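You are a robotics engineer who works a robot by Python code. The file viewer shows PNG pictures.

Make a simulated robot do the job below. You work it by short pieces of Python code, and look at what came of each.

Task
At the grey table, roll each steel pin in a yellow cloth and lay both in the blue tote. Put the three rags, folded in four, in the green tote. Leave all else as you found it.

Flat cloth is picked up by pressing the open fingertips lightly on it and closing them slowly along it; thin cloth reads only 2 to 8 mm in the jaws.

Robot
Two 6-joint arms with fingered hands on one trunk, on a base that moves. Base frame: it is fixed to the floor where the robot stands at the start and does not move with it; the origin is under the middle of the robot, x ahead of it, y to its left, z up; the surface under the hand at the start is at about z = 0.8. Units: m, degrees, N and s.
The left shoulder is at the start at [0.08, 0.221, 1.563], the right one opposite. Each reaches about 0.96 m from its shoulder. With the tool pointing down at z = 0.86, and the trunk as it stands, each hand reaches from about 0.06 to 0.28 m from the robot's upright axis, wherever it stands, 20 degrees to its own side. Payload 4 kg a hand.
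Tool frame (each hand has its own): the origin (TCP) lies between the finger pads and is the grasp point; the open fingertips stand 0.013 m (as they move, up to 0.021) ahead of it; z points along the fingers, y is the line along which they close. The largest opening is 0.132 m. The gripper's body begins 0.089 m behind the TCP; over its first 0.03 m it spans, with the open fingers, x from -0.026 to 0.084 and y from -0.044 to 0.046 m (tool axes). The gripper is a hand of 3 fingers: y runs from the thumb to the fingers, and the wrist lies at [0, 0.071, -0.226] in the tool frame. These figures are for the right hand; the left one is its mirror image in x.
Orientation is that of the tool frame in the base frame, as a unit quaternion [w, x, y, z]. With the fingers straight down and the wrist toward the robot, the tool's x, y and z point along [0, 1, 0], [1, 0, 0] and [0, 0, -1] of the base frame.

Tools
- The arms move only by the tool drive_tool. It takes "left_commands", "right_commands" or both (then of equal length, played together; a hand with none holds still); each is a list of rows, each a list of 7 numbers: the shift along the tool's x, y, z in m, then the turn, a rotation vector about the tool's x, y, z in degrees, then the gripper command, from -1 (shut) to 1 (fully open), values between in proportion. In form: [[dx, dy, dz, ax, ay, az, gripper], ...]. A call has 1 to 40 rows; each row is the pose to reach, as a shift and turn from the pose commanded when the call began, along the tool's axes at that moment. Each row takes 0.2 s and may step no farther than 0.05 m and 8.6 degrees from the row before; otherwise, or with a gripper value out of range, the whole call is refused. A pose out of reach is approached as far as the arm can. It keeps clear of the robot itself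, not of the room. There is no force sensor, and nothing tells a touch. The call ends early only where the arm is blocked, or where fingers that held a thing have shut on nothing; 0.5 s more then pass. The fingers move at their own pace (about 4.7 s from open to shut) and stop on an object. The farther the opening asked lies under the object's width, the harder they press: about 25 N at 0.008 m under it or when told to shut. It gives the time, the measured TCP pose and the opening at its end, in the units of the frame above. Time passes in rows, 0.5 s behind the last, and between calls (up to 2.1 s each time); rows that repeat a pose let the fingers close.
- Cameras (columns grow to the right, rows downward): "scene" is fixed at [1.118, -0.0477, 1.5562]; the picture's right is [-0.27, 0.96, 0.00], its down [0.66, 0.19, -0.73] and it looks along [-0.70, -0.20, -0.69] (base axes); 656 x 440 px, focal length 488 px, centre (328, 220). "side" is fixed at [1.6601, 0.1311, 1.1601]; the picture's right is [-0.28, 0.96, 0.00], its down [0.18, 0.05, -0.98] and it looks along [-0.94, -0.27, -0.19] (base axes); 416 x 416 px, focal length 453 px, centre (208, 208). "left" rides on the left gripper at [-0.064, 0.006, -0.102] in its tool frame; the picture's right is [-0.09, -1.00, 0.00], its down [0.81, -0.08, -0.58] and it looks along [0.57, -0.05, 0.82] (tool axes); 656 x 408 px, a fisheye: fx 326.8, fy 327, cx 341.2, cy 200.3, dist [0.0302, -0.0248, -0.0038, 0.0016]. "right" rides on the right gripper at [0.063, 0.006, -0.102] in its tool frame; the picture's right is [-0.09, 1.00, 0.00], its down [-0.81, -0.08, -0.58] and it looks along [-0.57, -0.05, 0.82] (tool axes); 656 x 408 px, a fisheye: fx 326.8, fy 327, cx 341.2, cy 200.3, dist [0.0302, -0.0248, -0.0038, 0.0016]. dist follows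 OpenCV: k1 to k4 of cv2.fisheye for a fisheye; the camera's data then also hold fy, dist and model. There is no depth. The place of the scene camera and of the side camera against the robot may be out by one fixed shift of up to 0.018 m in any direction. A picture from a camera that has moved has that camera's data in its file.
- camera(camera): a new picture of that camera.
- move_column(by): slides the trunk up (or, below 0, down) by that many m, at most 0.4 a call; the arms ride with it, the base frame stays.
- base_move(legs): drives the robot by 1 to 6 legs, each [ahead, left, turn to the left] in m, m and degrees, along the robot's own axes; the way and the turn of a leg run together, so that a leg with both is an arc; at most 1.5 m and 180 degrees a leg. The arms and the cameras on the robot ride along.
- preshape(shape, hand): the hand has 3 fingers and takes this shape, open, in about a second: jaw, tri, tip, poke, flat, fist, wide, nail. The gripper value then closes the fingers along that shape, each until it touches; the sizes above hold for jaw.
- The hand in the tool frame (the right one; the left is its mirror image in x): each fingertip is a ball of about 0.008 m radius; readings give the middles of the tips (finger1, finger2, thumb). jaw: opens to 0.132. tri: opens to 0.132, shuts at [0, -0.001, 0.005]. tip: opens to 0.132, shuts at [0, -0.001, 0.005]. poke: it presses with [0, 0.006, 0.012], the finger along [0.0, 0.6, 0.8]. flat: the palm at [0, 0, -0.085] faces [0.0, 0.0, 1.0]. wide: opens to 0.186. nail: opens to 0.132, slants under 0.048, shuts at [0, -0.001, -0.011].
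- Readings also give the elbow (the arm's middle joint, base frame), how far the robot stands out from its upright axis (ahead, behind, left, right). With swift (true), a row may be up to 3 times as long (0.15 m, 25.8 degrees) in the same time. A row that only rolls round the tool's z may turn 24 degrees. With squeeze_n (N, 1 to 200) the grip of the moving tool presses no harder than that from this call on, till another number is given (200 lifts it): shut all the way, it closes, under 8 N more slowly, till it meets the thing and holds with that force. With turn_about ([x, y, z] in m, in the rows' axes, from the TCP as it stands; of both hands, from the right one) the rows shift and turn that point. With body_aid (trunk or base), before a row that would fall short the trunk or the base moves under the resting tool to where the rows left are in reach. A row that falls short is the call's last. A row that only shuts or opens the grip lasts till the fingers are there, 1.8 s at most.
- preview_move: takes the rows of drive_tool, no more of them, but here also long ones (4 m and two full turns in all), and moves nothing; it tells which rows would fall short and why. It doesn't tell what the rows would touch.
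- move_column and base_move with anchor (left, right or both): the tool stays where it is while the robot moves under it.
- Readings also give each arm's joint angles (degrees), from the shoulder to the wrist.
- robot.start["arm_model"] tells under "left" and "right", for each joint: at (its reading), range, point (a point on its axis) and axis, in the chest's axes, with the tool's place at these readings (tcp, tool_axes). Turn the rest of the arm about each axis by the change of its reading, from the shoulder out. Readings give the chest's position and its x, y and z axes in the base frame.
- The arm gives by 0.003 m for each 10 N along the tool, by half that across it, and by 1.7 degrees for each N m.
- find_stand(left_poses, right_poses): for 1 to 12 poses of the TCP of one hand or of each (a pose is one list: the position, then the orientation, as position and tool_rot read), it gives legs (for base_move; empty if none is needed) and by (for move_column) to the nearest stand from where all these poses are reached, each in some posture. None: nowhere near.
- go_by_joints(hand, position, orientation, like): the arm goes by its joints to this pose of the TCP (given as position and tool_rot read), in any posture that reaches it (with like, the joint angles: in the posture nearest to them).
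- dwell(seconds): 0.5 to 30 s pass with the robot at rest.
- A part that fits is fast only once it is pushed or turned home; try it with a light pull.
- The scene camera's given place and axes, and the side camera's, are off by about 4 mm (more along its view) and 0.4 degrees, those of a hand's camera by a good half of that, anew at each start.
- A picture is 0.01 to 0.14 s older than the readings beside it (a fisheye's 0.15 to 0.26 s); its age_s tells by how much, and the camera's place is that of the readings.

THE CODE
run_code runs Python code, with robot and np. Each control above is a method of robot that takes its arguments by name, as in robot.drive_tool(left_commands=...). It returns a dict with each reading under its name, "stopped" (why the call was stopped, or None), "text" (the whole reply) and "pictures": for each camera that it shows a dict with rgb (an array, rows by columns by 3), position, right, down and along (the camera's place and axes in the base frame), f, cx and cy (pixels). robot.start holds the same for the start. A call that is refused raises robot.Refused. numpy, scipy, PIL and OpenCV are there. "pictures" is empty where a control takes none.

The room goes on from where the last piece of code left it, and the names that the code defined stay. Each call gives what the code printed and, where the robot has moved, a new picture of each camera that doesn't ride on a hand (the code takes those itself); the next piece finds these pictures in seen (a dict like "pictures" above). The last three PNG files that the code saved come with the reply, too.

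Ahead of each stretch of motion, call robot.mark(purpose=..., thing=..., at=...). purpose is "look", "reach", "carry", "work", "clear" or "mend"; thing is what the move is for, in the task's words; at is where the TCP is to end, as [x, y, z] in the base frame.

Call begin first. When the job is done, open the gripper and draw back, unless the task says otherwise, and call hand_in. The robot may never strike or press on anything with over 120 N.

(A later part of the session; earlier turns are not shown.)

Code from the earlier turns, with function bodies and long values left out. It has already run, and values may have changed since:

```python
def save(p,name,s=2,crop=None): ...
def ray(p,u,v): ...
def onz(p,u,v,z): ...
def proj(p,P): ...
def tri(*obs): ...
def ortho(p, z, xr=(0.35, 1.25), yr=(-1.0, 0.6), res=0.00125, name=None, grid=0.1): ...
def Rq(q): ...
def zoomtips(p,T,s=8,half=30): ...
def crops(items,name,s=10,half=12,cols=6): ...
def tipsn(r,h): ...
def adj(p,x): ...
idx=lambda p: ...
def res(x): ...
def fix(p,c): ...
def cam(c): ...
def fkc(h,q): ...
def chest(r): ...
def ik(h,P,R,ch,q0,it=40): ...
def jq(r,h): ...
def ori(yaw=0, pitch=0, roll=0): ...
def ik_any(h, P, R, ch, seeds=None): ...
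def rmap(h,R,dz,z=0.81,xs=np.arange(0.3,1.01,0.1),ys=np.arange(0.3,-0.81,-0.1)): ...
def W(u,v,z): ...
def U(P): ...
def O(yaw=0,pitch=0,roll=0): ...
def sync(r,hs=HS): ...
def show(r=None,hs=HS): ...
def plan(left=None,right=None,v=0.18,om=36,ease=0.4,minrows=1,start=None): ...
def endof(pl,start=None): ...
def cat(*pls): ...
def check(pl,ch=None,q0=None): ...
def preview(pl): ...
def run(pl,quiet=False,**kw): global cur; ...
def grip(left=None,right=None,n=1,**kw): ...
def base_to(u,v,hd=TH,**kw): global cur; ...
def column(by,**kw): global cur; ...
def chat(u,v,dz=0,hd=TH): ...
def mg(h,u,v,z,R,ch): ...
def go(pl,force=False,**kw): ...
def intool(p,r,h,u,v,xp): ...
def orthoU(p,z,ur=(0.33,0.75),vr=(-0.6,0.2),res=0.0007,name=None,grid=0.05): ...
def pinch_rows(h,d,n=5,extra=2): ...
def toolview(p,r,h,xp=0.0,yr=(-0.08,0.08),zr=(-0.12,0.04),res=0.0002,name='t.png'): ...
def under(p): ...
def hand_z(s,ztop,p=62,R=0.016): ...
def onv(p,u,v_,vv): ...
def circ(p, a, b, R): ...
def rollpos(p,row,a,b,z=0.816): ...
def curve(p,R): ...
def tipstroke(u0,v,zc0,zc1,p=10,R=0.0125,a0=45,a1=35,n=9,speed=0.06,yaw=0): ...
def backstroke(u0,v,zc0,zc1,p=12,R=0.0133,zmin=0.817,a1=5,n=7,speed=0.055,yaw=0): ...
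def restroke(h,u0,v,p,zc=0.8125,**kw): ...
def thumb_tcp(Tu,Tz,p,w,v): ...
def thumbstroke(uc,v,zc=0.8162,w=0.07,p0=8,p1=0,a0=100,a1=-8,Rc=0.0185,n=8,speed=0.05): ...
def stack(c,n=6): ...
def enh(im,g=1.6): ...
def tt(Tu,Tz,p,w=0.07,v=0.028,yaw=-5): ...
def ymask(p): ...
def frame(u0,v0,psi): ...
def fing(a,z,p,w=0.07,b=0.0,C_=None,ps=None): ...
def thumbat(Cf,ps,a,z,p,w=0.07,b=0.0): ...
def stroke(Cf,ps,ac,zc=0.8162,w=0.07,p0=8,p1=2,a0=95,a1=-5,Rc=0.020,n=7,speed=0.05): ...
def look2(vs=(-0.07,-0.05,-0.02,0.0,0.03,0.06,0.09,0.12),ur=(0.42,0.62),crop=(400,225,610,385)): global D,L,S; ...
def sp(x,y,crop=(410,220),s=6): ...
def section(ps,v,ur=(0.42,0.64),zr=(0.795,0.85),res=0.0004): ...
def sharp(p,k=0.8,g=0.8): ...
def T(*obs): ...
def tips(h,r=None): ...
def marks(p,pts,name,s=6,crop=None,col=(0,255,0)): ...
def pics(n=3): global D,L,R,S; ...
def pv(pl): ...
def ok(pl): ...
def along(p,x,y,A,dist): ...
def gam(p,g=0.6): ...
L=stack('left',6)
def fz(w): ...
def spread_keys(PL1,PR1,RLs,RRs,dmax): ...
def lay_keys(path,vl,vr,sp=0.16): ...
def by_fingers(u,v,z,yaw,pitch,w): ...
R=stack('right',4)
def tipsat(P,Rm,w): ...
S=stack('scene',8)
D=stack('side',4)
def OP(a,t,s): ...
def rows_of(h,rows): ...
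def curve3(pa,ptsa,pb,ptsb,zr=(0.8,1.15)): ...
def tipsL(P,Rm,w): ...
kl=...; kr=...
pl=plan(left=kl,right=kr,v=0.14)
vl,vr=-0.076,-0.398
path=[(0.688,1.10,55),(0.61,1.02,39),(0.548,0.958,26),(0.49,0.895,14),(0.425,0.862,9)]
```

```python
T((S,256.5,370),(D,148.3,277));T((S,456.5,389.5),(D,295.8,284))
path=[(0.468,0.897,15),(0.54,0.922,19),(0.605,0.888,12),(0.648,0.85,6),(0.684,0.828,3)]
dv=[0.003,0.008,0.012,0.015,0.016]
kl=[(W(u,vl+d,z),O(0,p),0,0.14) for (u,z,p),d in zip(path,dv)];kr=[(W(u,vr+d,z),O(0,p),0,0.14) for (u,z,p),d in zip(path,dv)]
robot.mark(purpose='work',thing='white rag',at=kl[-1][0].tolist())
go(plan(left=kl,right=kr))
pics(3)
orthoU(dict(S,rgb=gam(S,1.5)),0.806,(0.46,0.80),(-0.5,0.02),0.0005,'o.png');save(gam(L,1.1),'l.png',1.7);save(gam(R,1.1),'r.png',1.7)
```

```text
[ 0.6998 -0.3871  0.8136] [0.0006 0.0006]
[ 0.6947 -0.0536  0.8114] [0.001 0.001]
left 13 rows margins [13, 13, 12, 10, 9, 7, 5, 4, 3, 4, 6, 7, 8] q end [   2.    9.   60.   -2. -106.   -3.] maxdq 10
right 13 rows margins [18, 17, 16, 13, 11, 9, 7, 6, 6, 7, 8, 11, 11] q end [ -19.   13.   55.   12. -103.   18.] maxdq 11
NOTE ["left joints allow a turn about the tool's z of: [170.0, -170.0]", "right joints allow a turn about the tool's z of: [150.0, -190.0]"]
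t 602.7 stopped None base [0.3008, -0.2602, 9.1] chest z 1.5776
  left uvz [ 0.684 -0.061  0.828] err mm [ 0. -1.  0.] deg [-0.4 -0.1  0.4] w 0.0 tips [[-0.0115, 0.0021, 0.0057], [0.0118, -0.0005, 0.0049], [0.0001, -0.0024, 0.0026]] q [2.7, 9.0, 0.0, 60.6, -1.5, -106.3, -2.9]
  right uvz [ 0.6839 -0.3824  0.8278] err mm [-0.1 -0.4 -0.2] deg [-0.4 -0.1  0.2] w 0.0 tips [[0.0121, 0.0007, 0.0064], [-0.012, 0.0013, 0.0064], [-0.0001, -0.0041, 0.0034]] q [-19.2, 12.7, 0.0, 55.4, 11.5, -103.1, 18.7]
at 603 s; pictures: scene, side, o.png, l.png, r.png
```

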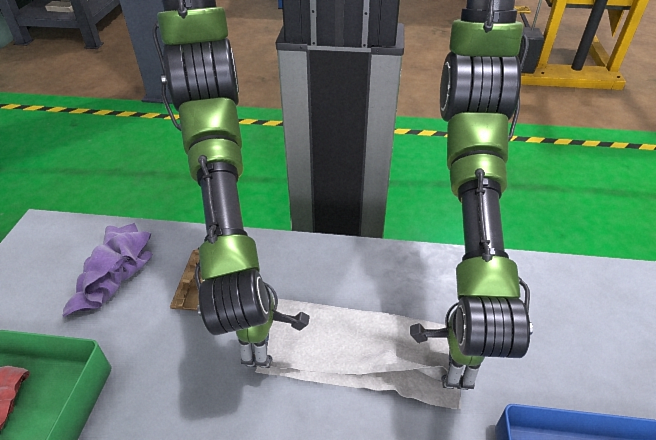

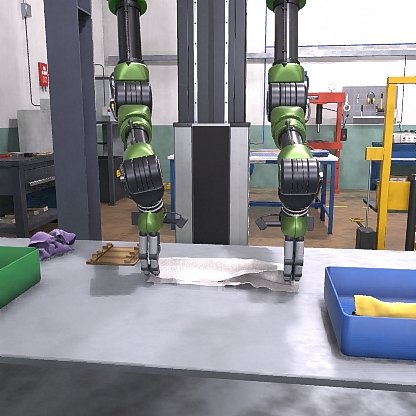

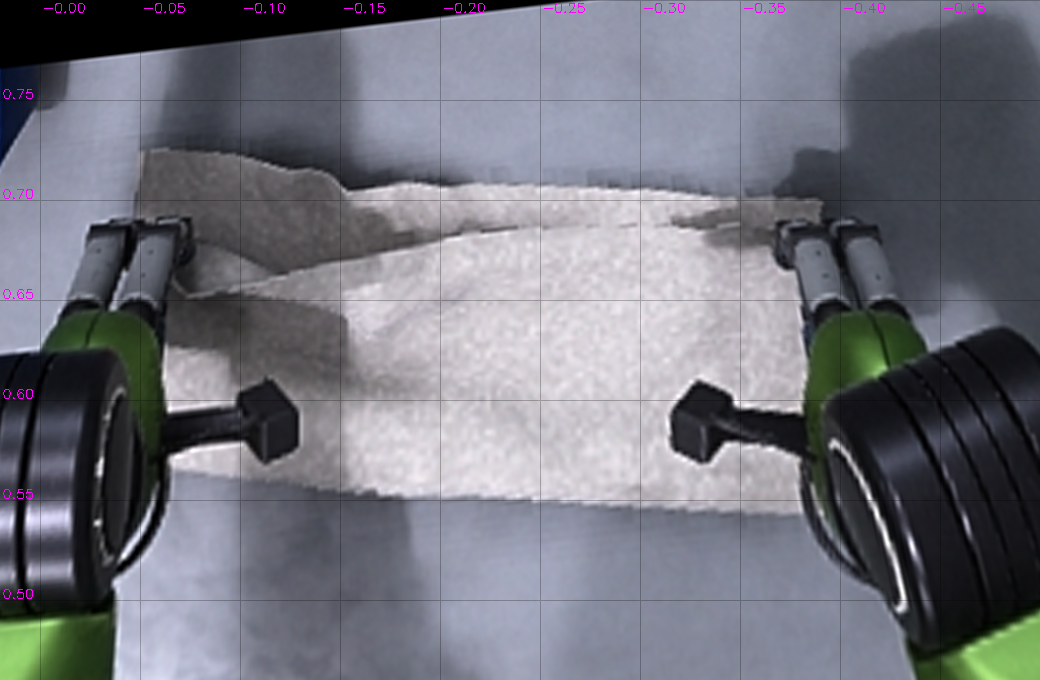

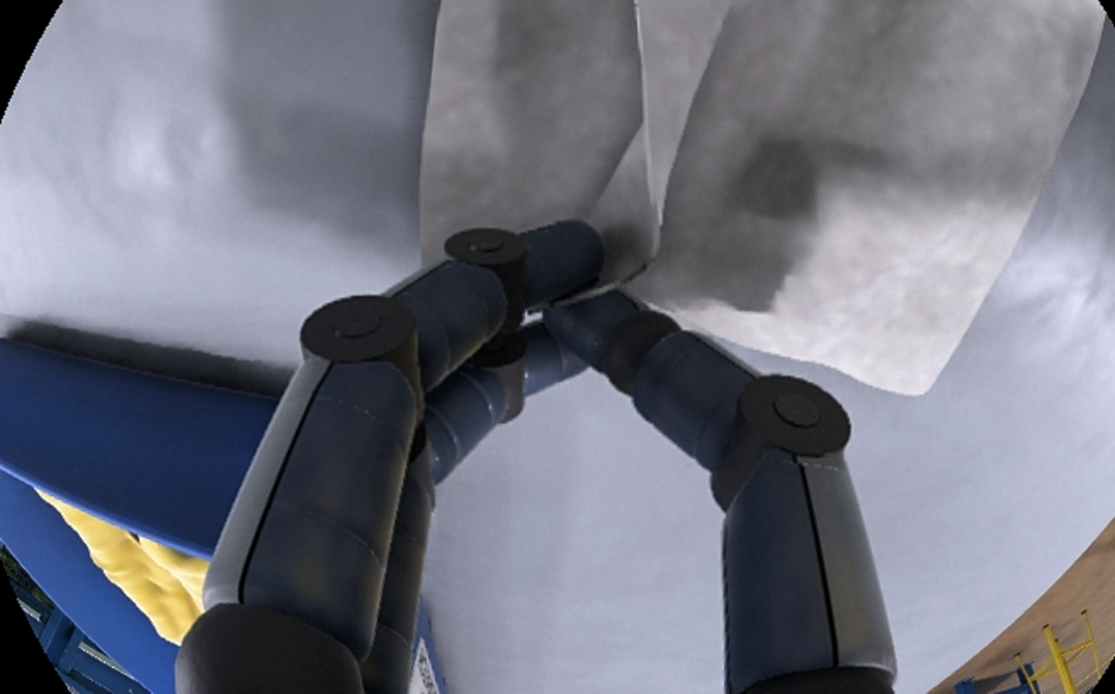

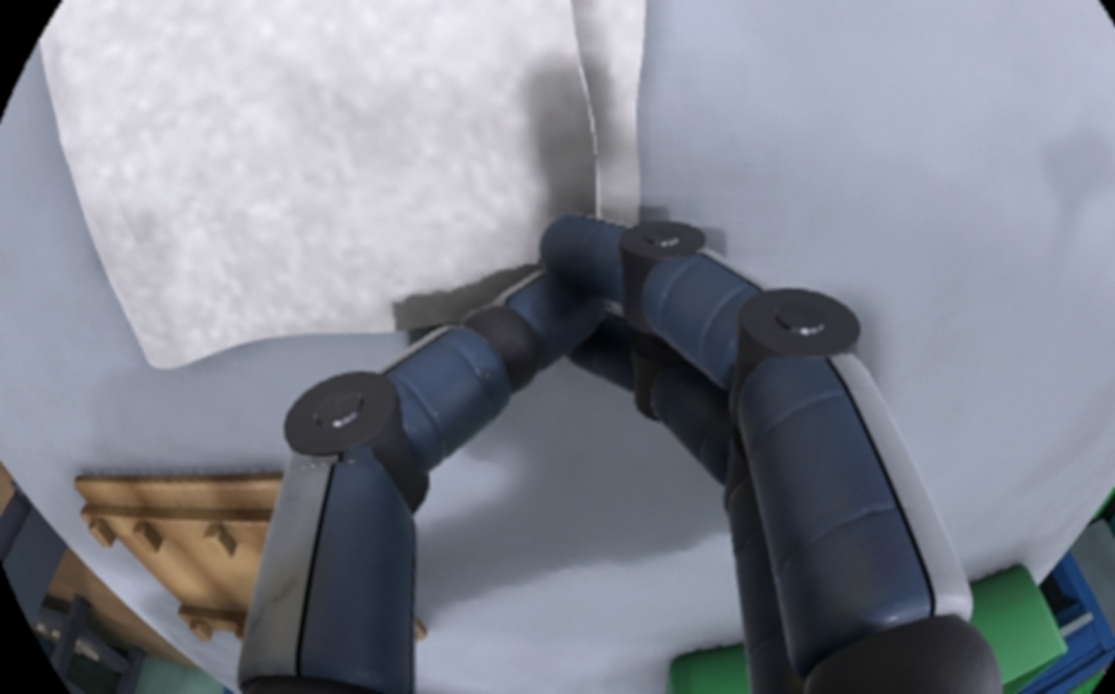

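```python
save(gam(S,1.2),'s.png',8,(370,330,490,420));save(gam(D,1.2),'d.png',9,(215,240,315,305))
_=curve3(L,[(387,140),(384,115),(380,70),(376,20)],S,[(446,372),(441,366),(420,368),(395,370),(370,373)],zr=(0.8,0.88))
for px in ((247,150),(250,80),(257,0),(545,232),(600,130),(425,0),(405,70),(393,120)): print(px,U(onz(L,*px,0.808)).round(3))
```

```text
(387, 140) [ 0.669 -0.085  0.835] 0.1
(384, 115) [ 0.672 -0.093  0.836] 0.0
(380, 70) [ 0.675 -0.107  0.836] 0.4
(376, 20) [ 0.678 -0.121  0.836] 0.1
(247, 150) [ 0.724 -0.062  0.808]
(250, 80) [ 0.722 -0.092  0.808]
(257, 0) [ 0.72  -0.124  0.808]
(545, 232) [ 0.57  -0.036  0.808]
(600, 130) [ 0.565 -0.097  0.808]
(425, 0) [ 0.66  -0.13   0.808]
(405, 70) [ 0.663 -0.103  0.808]
(393, 120) [ 0.665 -0.082  0.808]
at 603 s; pictures: s.png, d.png
```

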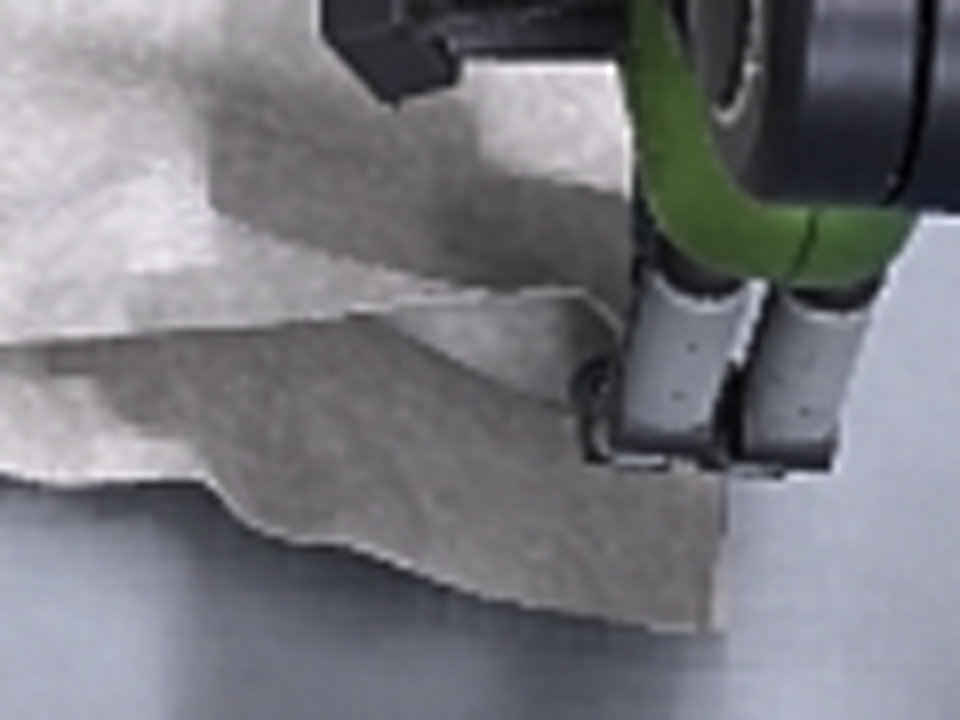

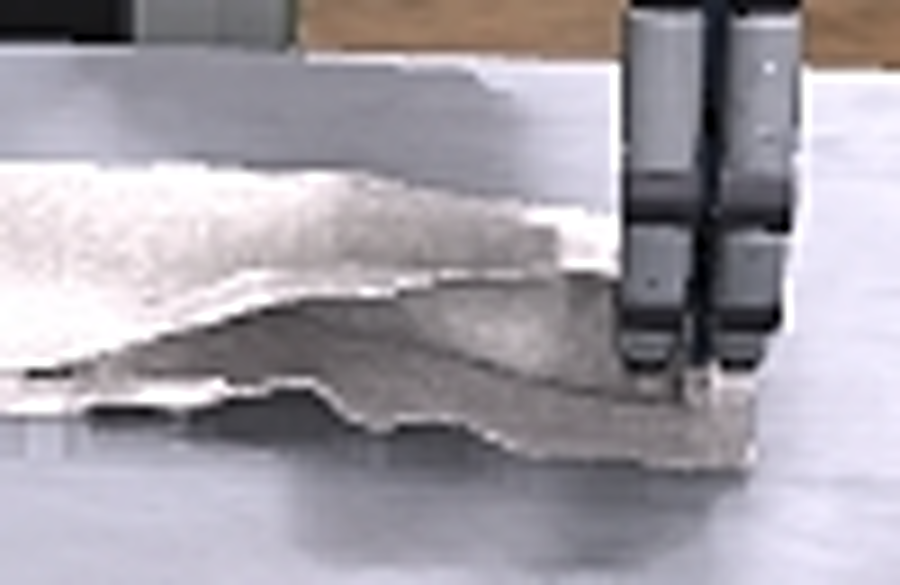

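```python
kl=[(W(0.695,-0.06,0.845),O(0,6),0,0.1),(W(0.712,-0.06,0.830),O(0,4),0,0.1)]
kr=[(W(0.689,-0.382,0.838),O(0,5),0,0.1),(W(0.694,-0.382,0.828),O(0,3),0,0.1)]
robot.mark(purpose='work',thing='white rag',at=kl[-1][0].tolist())
go(plan(left=kl,right=kr))
pics(3)
orthoU(dict(S,rgb=gam(S,1.5)),0.806,(0.46,0.80),(-0.5,0.02),0.0005,'o.png');save(gam(L,1.1),'l.png',1.7);save(gam(R,1.1),'r.png',1.7)
```

```text
left 5 rows margins [7, 6, 7, 9, 10] q end [   2.   13.   55.   -2. -105.   -3.] maxdq 6
right 5 rows margins [11, 10, 10, 11, 12] q end [ -18.   15.   53.   12. -103.   18.] maxdq 4
NOTE ["left joints allow a turn about the tool's z of: [170.0, -170.0]", "right joints allow a turn about the tool's z of: [150.0, -200.0]"]
t 604.4 stopped None base [0.3008, -0.2602, 9.1] chest z 1.5776
  left uvz [ 0.712  -0.0612  0.8296] err mm [ 0.  -1.2 -0.4] deg [-0.4  0.   0.5] w 0.0 tips [[-0.0115, 0.0021, 0.0057], [0.0118, -0.0005, 0.0049], [0.0001, -0.0024, 0.0026]] q [2.5, 13.3, 0.0, 55.2, -1.3, -104.4, -2.6]
  right uvz [ 0.6939 -0.3824  0.8275] err mm [-0.1 -0.4 -0.5] deg [0.1 0.1 0.3] w 0.0 tips [[0.0121, 0.0007, 0.0064], [-0.0124, 0.001, 0.0062], [-0.0001, -0.0041, 0.0034]] q [-18.5, 14.5, 0.0, 52.8, 11.5, -102.5, 17.7]
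at 604 s; pictures: scene, side, o.png, l.png, r.png
```

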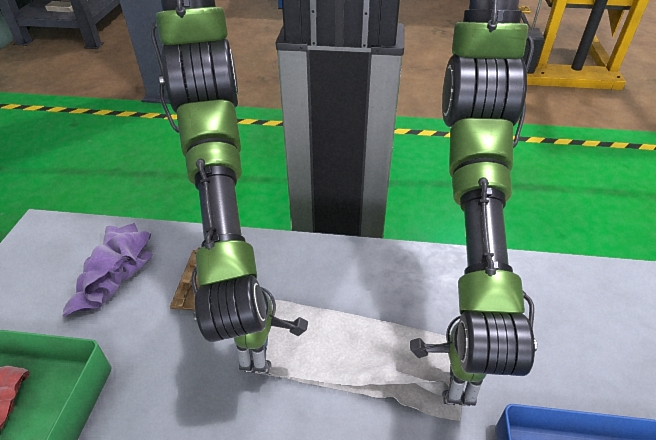

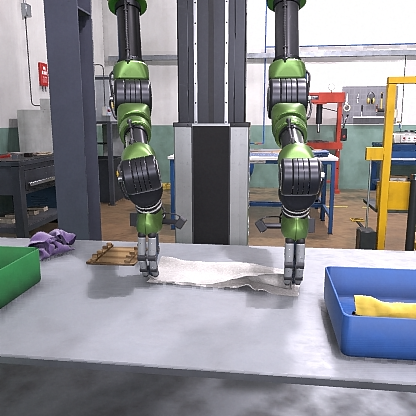

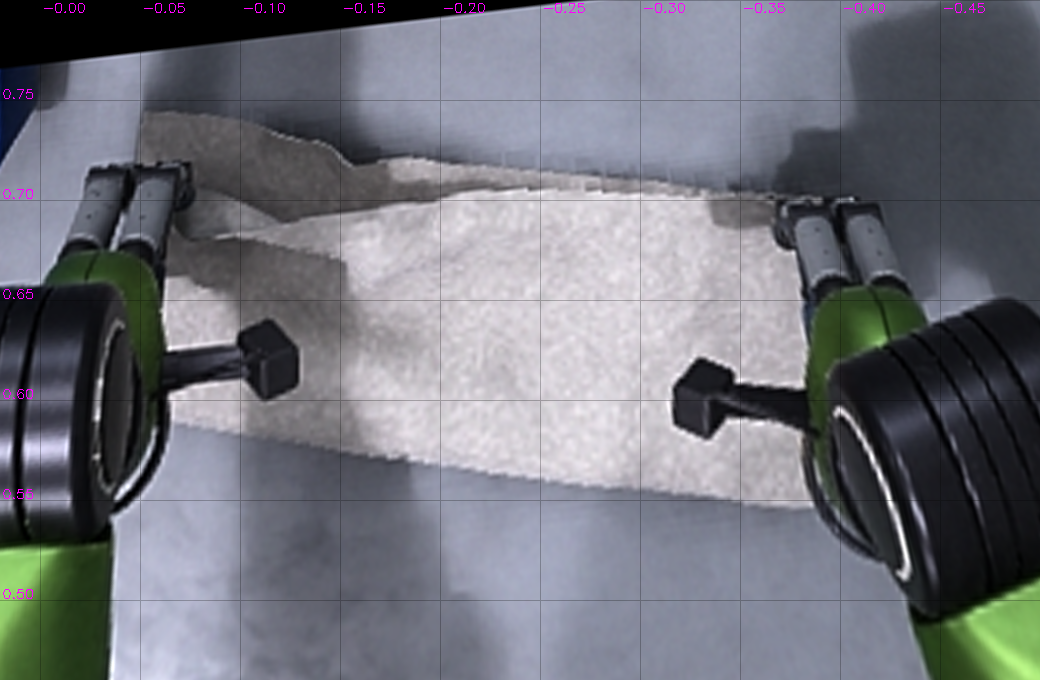

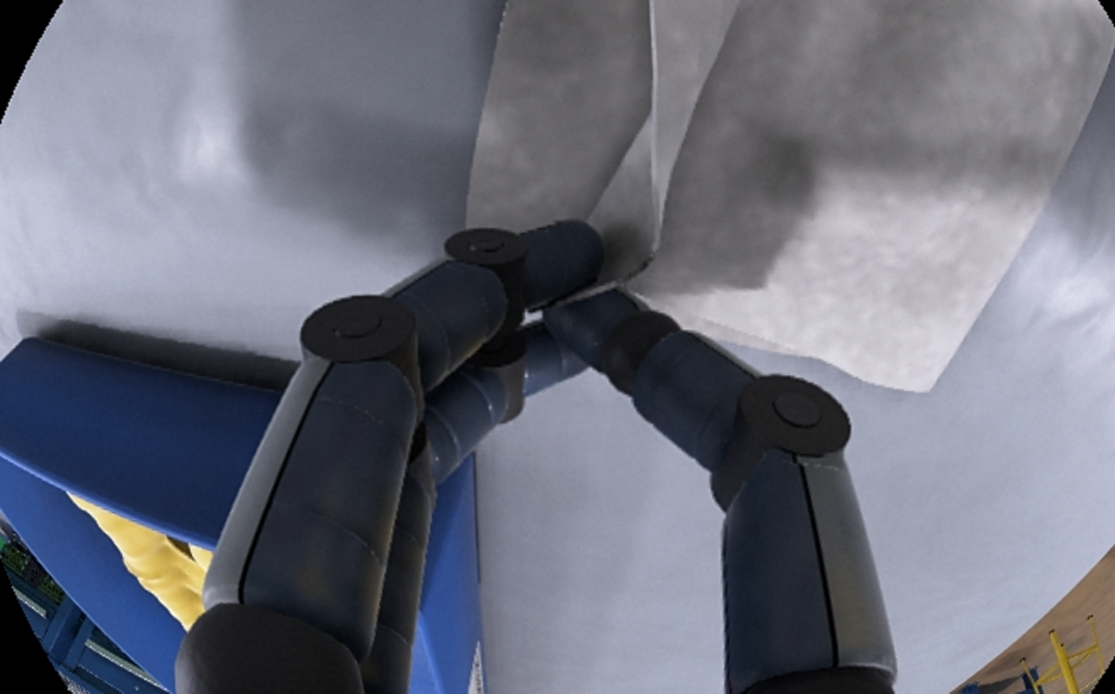

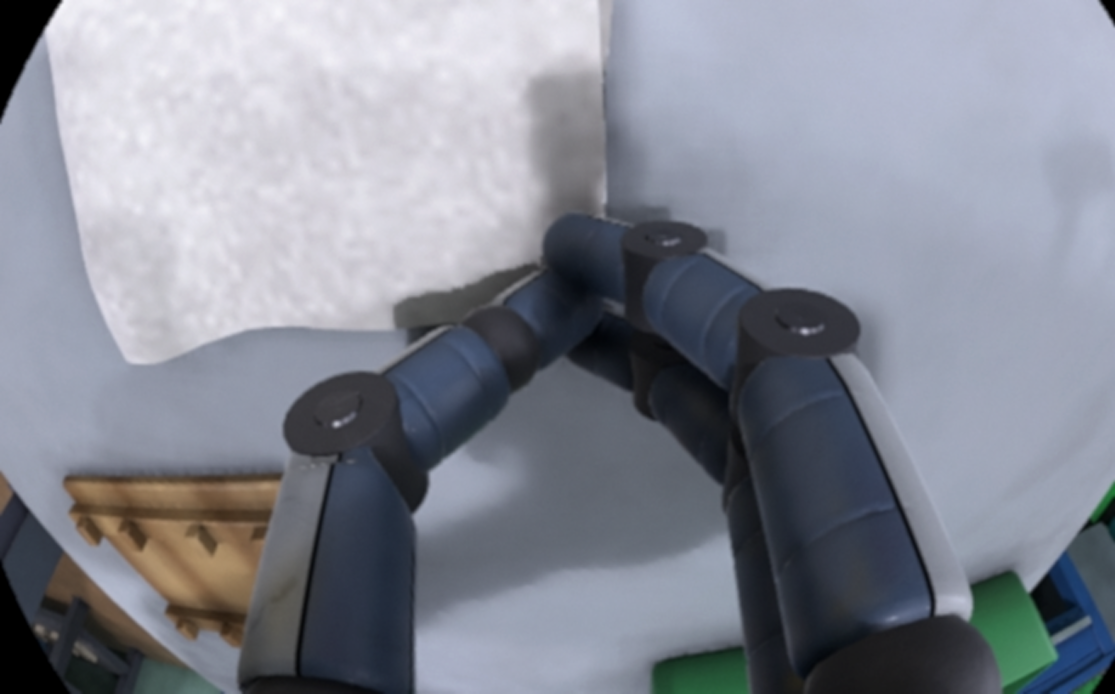

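```python
kl=[(W(0.735,-0.068,0.829),O(0,7),0.028,0.04),(W(0.765,-0.092,0.830),O(0,11),0.028,0.06),(W(0.765,-0.095,0.865),O(8,15),0.03),(W(0.72,-0.08,0.89),O(50,12),0.035),(W(0.685,-0.07,0.875),O(96,0),0.035)]
kr=[(W(0.712,-0.382,0.827),O(0,5),0.028,0.04),(W(0.735,-0.382,0.829),O(0,9),0.028,0.06),(W(0.735,-0.39,0.865),O(0,14),0.03),(W(0.69,-0.46,0.91),O(0,22),0.04),(W(0.62,-0.53,0.93),O(0,24),0.04)]
robot.mark(purpose='clear',thing='white rag',at=kl[-1][0].tolist())
go(plan(left=kl,right=kr,om=42))
pics(4)
orthoU(dict(S,rgb=gam(S,1.5)),0.806,(0.46,0.80),(-0.5,0.02),0.0005,'o.png');save(gam(L,1.1),'l.png',2);save(gam(D,1.8),'d.png',6,(130,220,320,310))
```

```text
left 20 rows margins [10, 11, 12, 13, 15, 17, 18, 14, 12, 11, 10, 11, 12, 13, 15, 18, 21, 24, 27, 28] q end [ 13.  -3.  83.  40. -87.  78.] maxdq 13
right 20 rows margins [12, 13, 13, 14, 15, 17, 17, 13, 11, 10, 9, 9, 9, 9, 9, 9, 9, 9, 10, 10] q end [   2.  -20.  108.   -0. -105.   -2.] maxdq 14
NOTE ["left joints allow a turn about the tool's z of: [70.0, -80.0]", "right joints allow a turn about the tool's z of: [80.0, -160.0]"]
t 609.7 stopped None base [0.3008, -0.2602, 9.1] chest z 1.5775
  left uvz [ 0.6858 -0.0713  0.8748] err mm [ 0.8 -1.3 -0.2] deg [-0.2  0.1  0.1] w 0.0342 tips [[-0.0121, 0.0247, 0.0052], [0.0118, 0.026, 0.0057], [-0.0003, -0.0271, 0.004]] q [13.0, -2.8, 0.0, 82.1, 39.9, -86.6, 77.5]
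  right uvz [ 0.6196 -0.5305  0.9299] err mm [-0.4 -0.5 -0.1] deg [0.2 0.1 0.4] w 0.0392 tips [[0.0124, 0.0275, 0.0051], [-0.0123, 0.028, 0.0049], [0.0003, -0.0284, 0.004]] q [2.3, -19.9, 0.0, 108.4, -0.5, -104.5, -2.2]
at 610 s; pictures: scene, side, o.png, l.png, d.png
```

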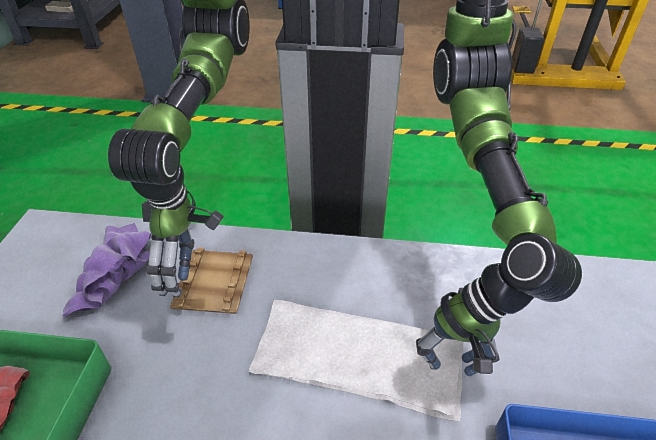

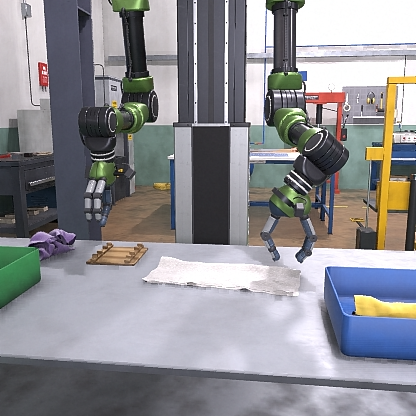

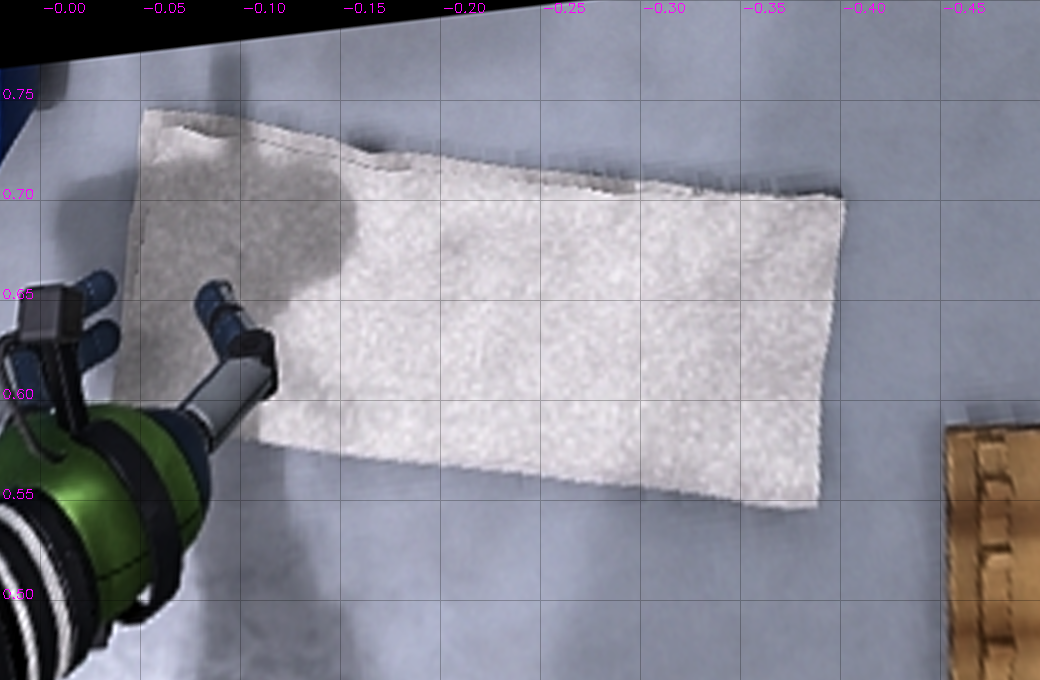

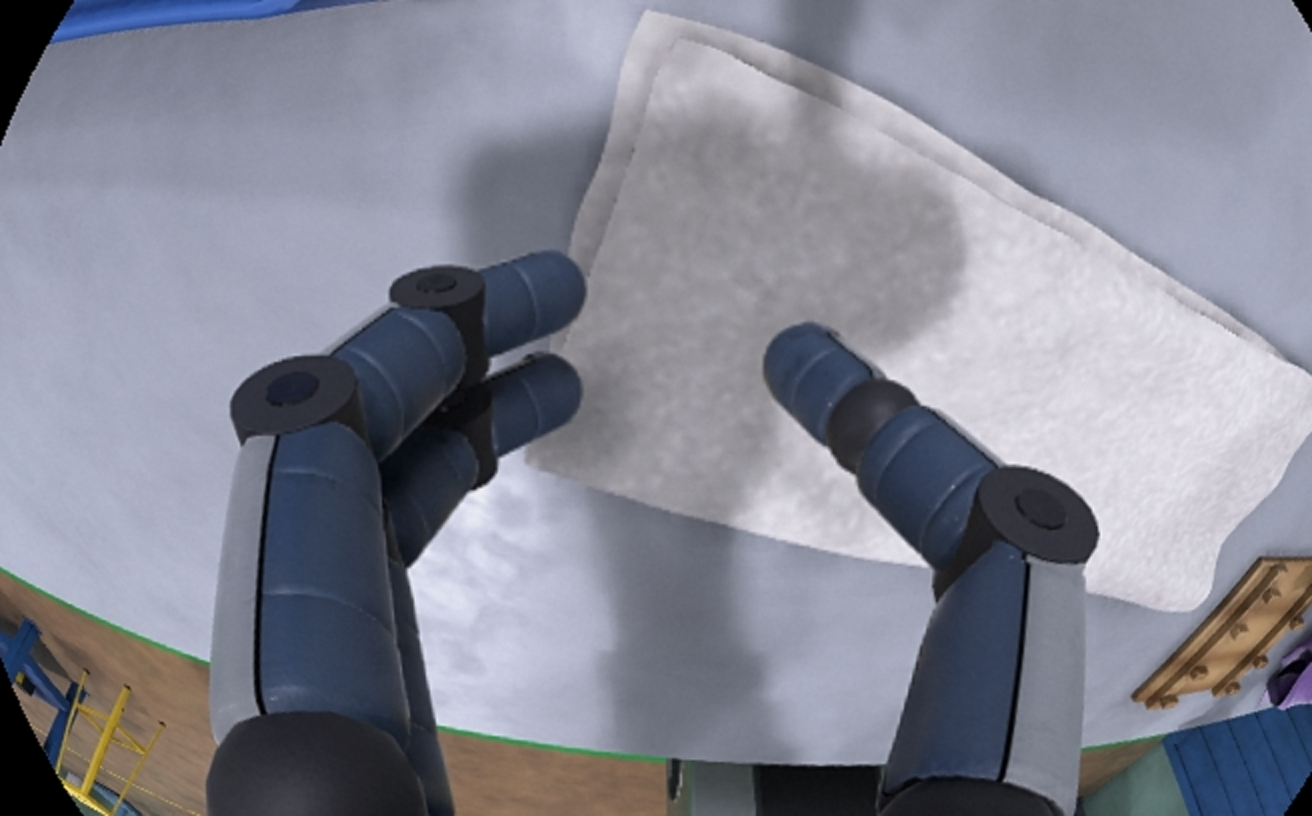

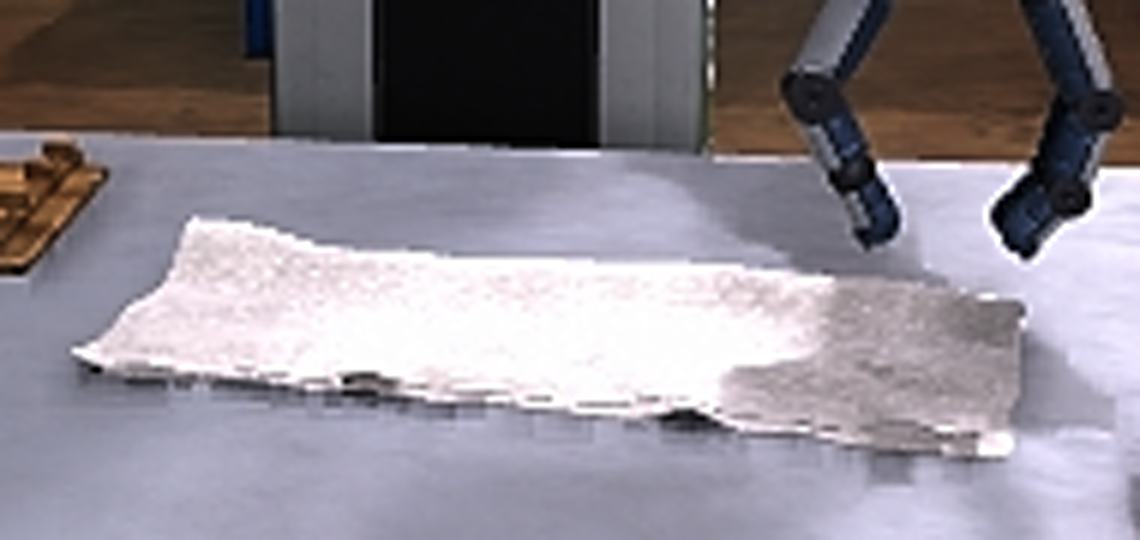

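```python
for px,z in (((322,6),0.803),((305,65),0.803),((296,92),0.803),((286,120),0.803),((275,170),0.803),((264,230),0.81),((338,21),0.805),((318,78),0.805),((295,135),0.805)): print(px,U(onz(L,*px,z)).round(4))
T((S,249.5,372.5),(D,142.5,279));T((S,273,301),(D,162,256.5));T((S,459.5,420),(D,298.5,295.5))
print(U(onz(S,459.5,420,0.803)),U(onz(L,322,6,0.803)))
```

```text
(322, 6) [ 0.7429 -0.0518  0.803 ]
(305, 65) [ 0.7105 -0.0487  0.803 ]
(296, 92) [ 0.6947 -0.0463  0.803 ]
(286, 120) [ 0.6773 -0.0431  0.803 ]
(275, 170) [ 0.6434 -0.0402  0.803 ]
(264, 230) [ 0.5994 -0.0375  0.81  ]
(338, 21) [ 0.7368 -0.0611  0.805 ]
(318, 78) [ 0.7051 -0.0568  0.805 ]
(295, 135) [ 0.6699 -0.0495  0.805 ]
[ 0.7036 -0.3993  0.8095] [0. 0.]
[ 0.5601 -0.3868  0.8202] [0.0002 0.0002]
[ 0.7417 -0.0507  0.8032] [0.0012 0.0012]
[ 0.74171295 -0.05182476  0.803     ] [ 0.74287915 -0.05175202  0.803     ]
at 610 s; pictures: none, as the robot has not moved
```

```python
Rf=O(82,-2);yv=Rf[:,1].copy();yv[2]=0;yv/=np.linalg.norm(yv)
Pf=W(0.693,-0.0485,0.813)-0.0255*yv
print(U(Pf),[U(t).round(4) for t in tipsat(Pf,Rf,0.035)])
robot.mark(purpose='reach',thing='white rag',at=Pf.tolist())
pl=plan(left=[(Pf+[0,0,0.015],Rf,0.035,0.12),(Pf,Rf,0.035,0.05)])
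pl['left']+=[(Pf,Rf,0.035)]
for i in range(8): pl['left'].append((Pf-0.018*yv*min(1,(i+1)/6),Rf,0.0))
go(pl,squeeze_n=20)
Lp=cam('left')
P2=Pf-0.026*yv+np.array([0,0,0.04])
robot.mark(purpose='work',thing='white rag',at=P2.tolist())
go(plan(left=[(P2,Rf,0,0.1)]))
pics(3)
save(gam(Lp,1.1),'l0.png',3,(170,30,530,330));save(gam(L,1.1),'l.png',2);save(gam(D,1.8),'d.png',8,(210,210,330,310))
```

```text
[ 0.68945109 -0.07375184  0.813     ] [array([ 0.6812, -0.0465,  0.8066]), array([ 0.7049, -0.0499,  0.8066]), array([ 0.6857, -0.1006,  0.8099])]
left 15 rows margins [28, 27, 27, 28, 28, 29, 29, 29, 29, 29, 30, 30, 30, 30, 30] q end [ 10.   4.  63.  39. -85.  61.] maxdq 7
NOTE ["left joints allow a turn about the tool's z of: [250.0, -90.0]"]
t 613.2 stopped None base [0.3008, -0.2602, 9.1] chest z 1.5776
  left uvz [ 0.6887 -0.0923  0.8158] err mm [ 1.7 -0.8  2.8] deg [ 0.  -0.2  0. ] w 0.0036 tips [[-0.0121, 0.0093, 0.0049], [0.0124, 0.0135, 0.0049], [-0.0004, -0.0055, 0.0027]] q [10.1, 4.3, 0.0, 63.0, 39.6, -84.7, 61.2]
left 5 rows margins [30, 28, 26, 25, 25] q end [  9.   1.  74.  40. -90.  67.] maxdq 4
NOTE ["left joints allow a turn about the tool's z of: [260.0, -90.0]"]
t 614.6 stopped None base [0.3008, -0.2602, 9.1] chest z 1.5775
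  left uvz [ 0.6866 -0.1007  0.8529] err mm [ 0.7 -1.2 -0.1] deg [-0.1  0.   0.1] w 0.0029 tips [[-0.0117, 0.0097, 0.0043], [0.0124, 0.0135, 0.0049], [-0.0003, -0.004, 0.0035]] q [8.9, 0.8, 0.0, 73.9, 39.8, -89.8, 67.0]
at 615 s; pictures: scene, side, l0.png, l.png, d.png
```

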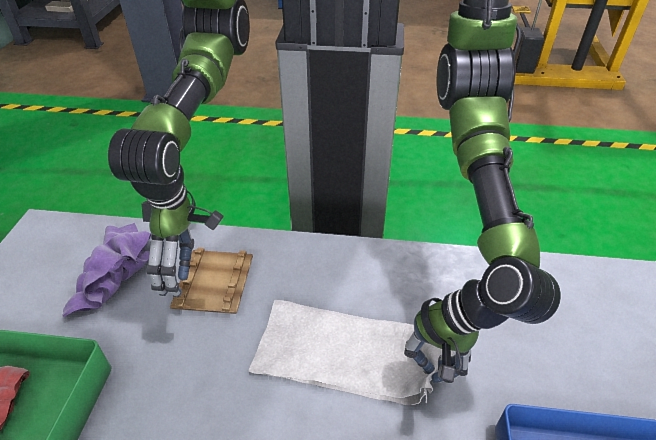

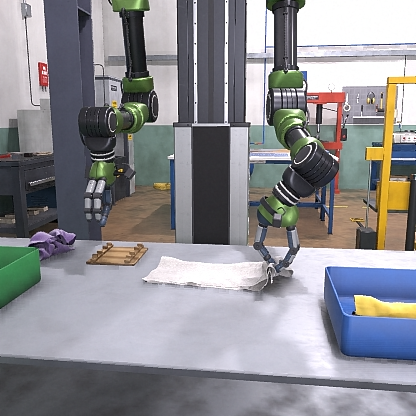

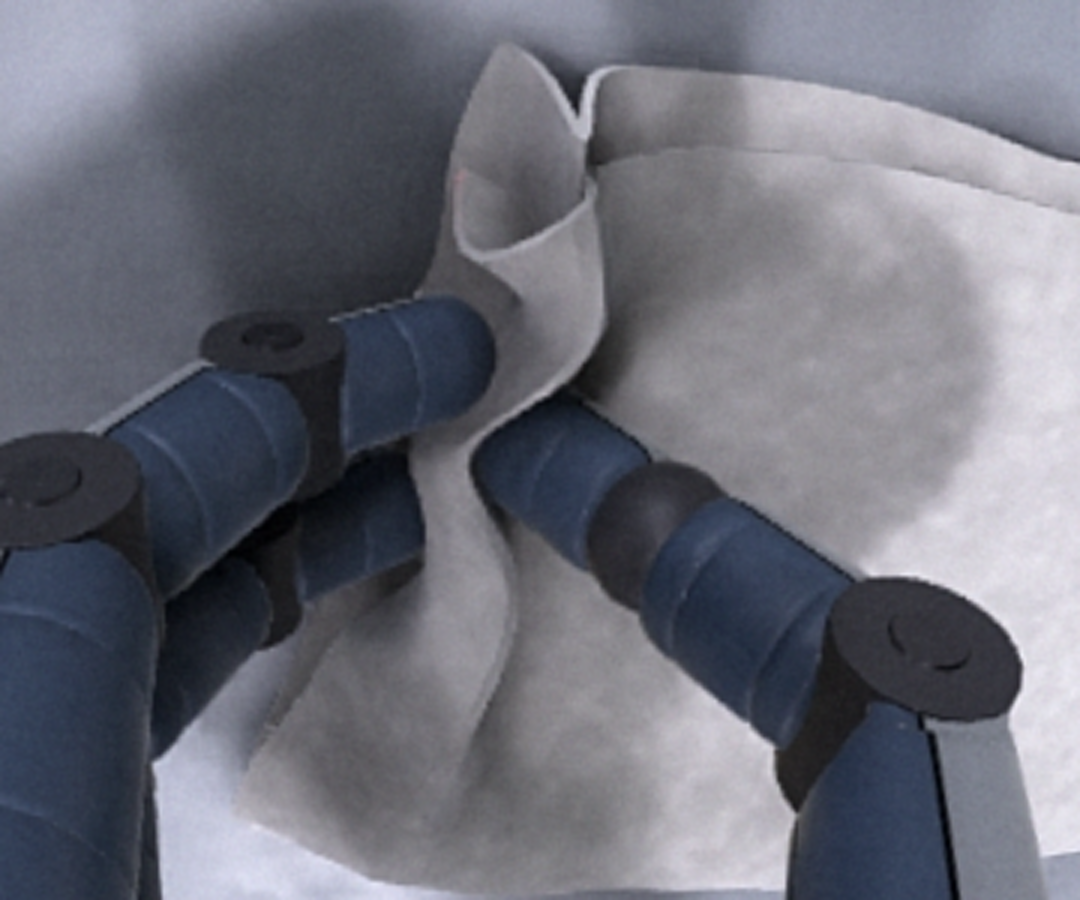

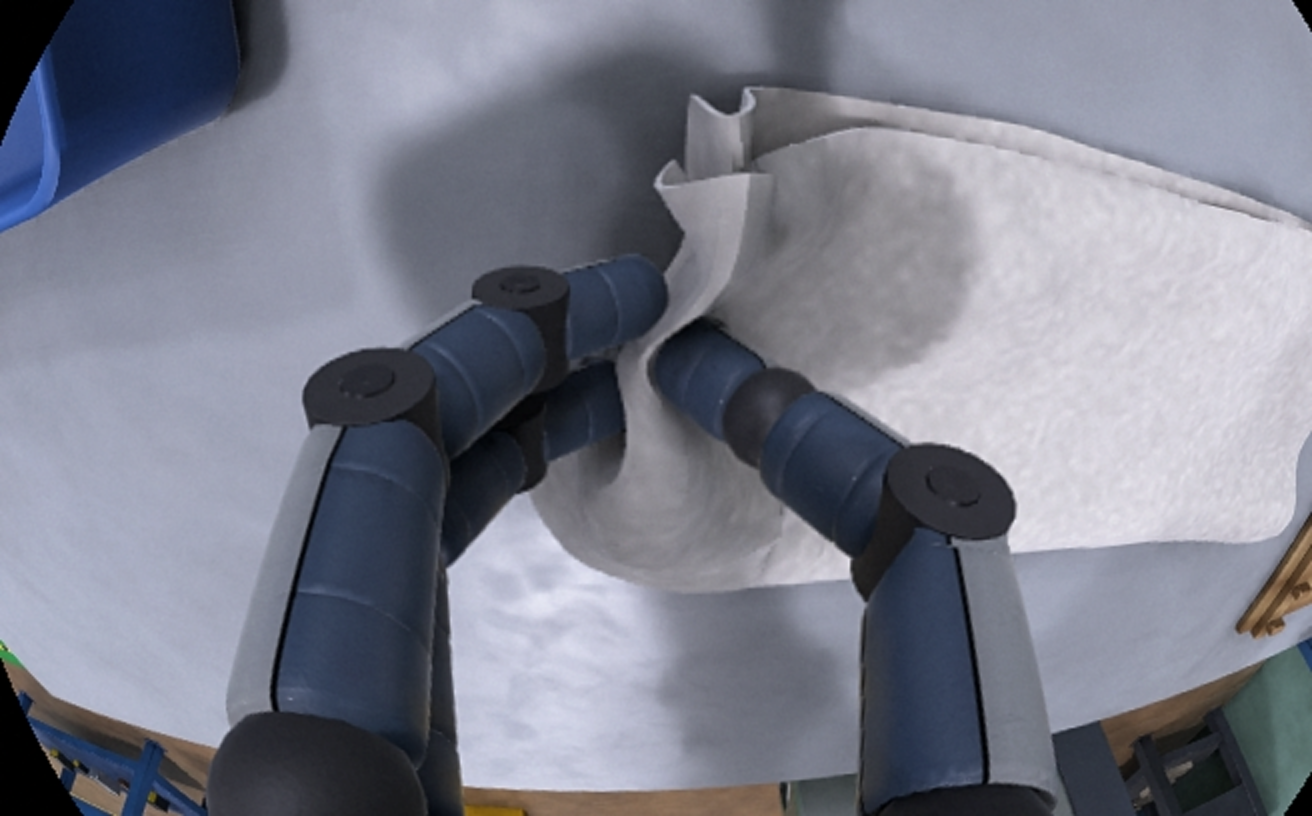

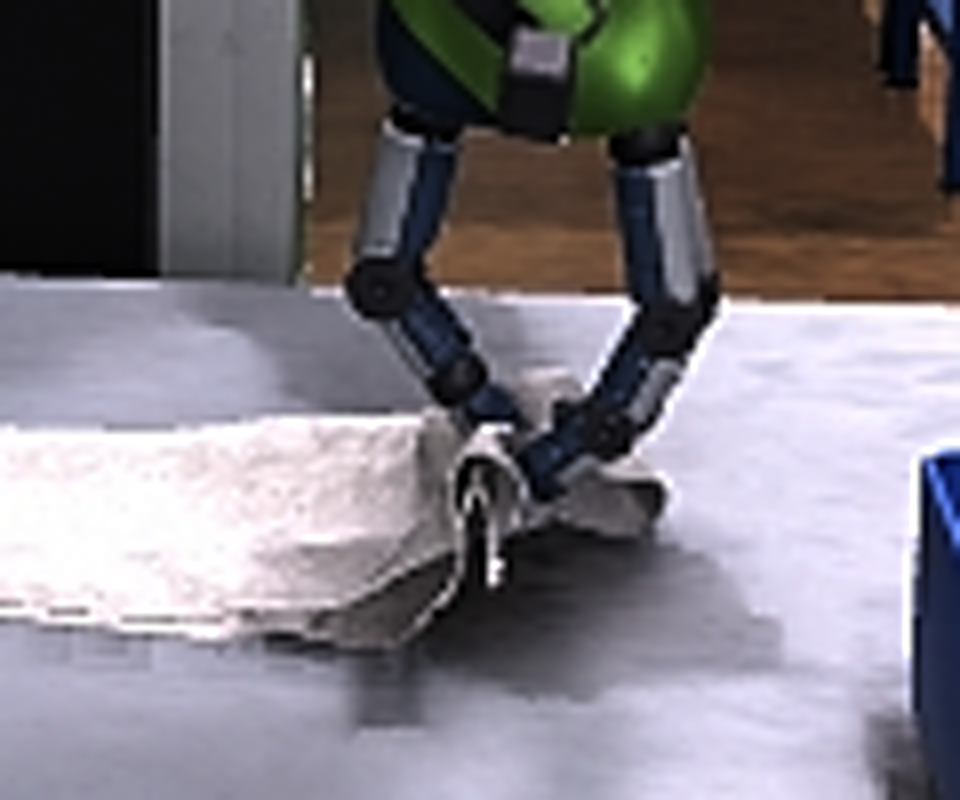

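```python
P0=Pf-0.018*yv;P0[2]=0
def along(s,z,du=0): return P0-s*yv+np.array([0,0,z])+W(du,0,0)
keys=[(along(0.05,0.897),O(82,-2),0,0.13),(along(0.12,0.918),O(82,0),0,0.13),(along(0.19,0.885),O(82,3),0,0.13),(along(0.232,0.838),O(82,4),0,0.11)]
robot.mark(purpose='work',thing='white rag',at=keys[-1][0].tolist())
go(plan(left=keys))
pics(3)
orthoU(dict(S,rgb=gam(S,1.5)),0.808,(0.46,0.80),(-0.5,-0.1),0.0004,'o.png');save(gam(L,1.1),'l.png',2);save(gam(D,1.8),'d.png',8,(125,210,255,310))
```

```text
left 13 rows margins [24, 23, 22, 23, 25, 28, 31, 35, 40, 43, 47, 50, 51] q end [-31.   3.  70.  37. -64.  98.] maxdq 5
NOTE ["left joints allow a turn about the tool's z of: [290.0, -50.0]"]
t 617.6 stopped None base [0.3008, -0.2602, 9.1] chest z 1.5776
  left uvz [ 0.6561 -0.3225  0.8389] err mm [ 1.4 -1.1  0.9] deg [-0.2  0.1  0.2] w 0.0029 tips [[-0.0117, 0.0097, 0.0043], [0.0124, 0.0135, 0.0049], [-0.0003, -0.004, 0.0035]] q [-30.2, 3.0, 0.0, 70.1, 37.8, -63.6, 97.3]
at 618 s; pictures: scene, side, o.png, l.png, d.png
```

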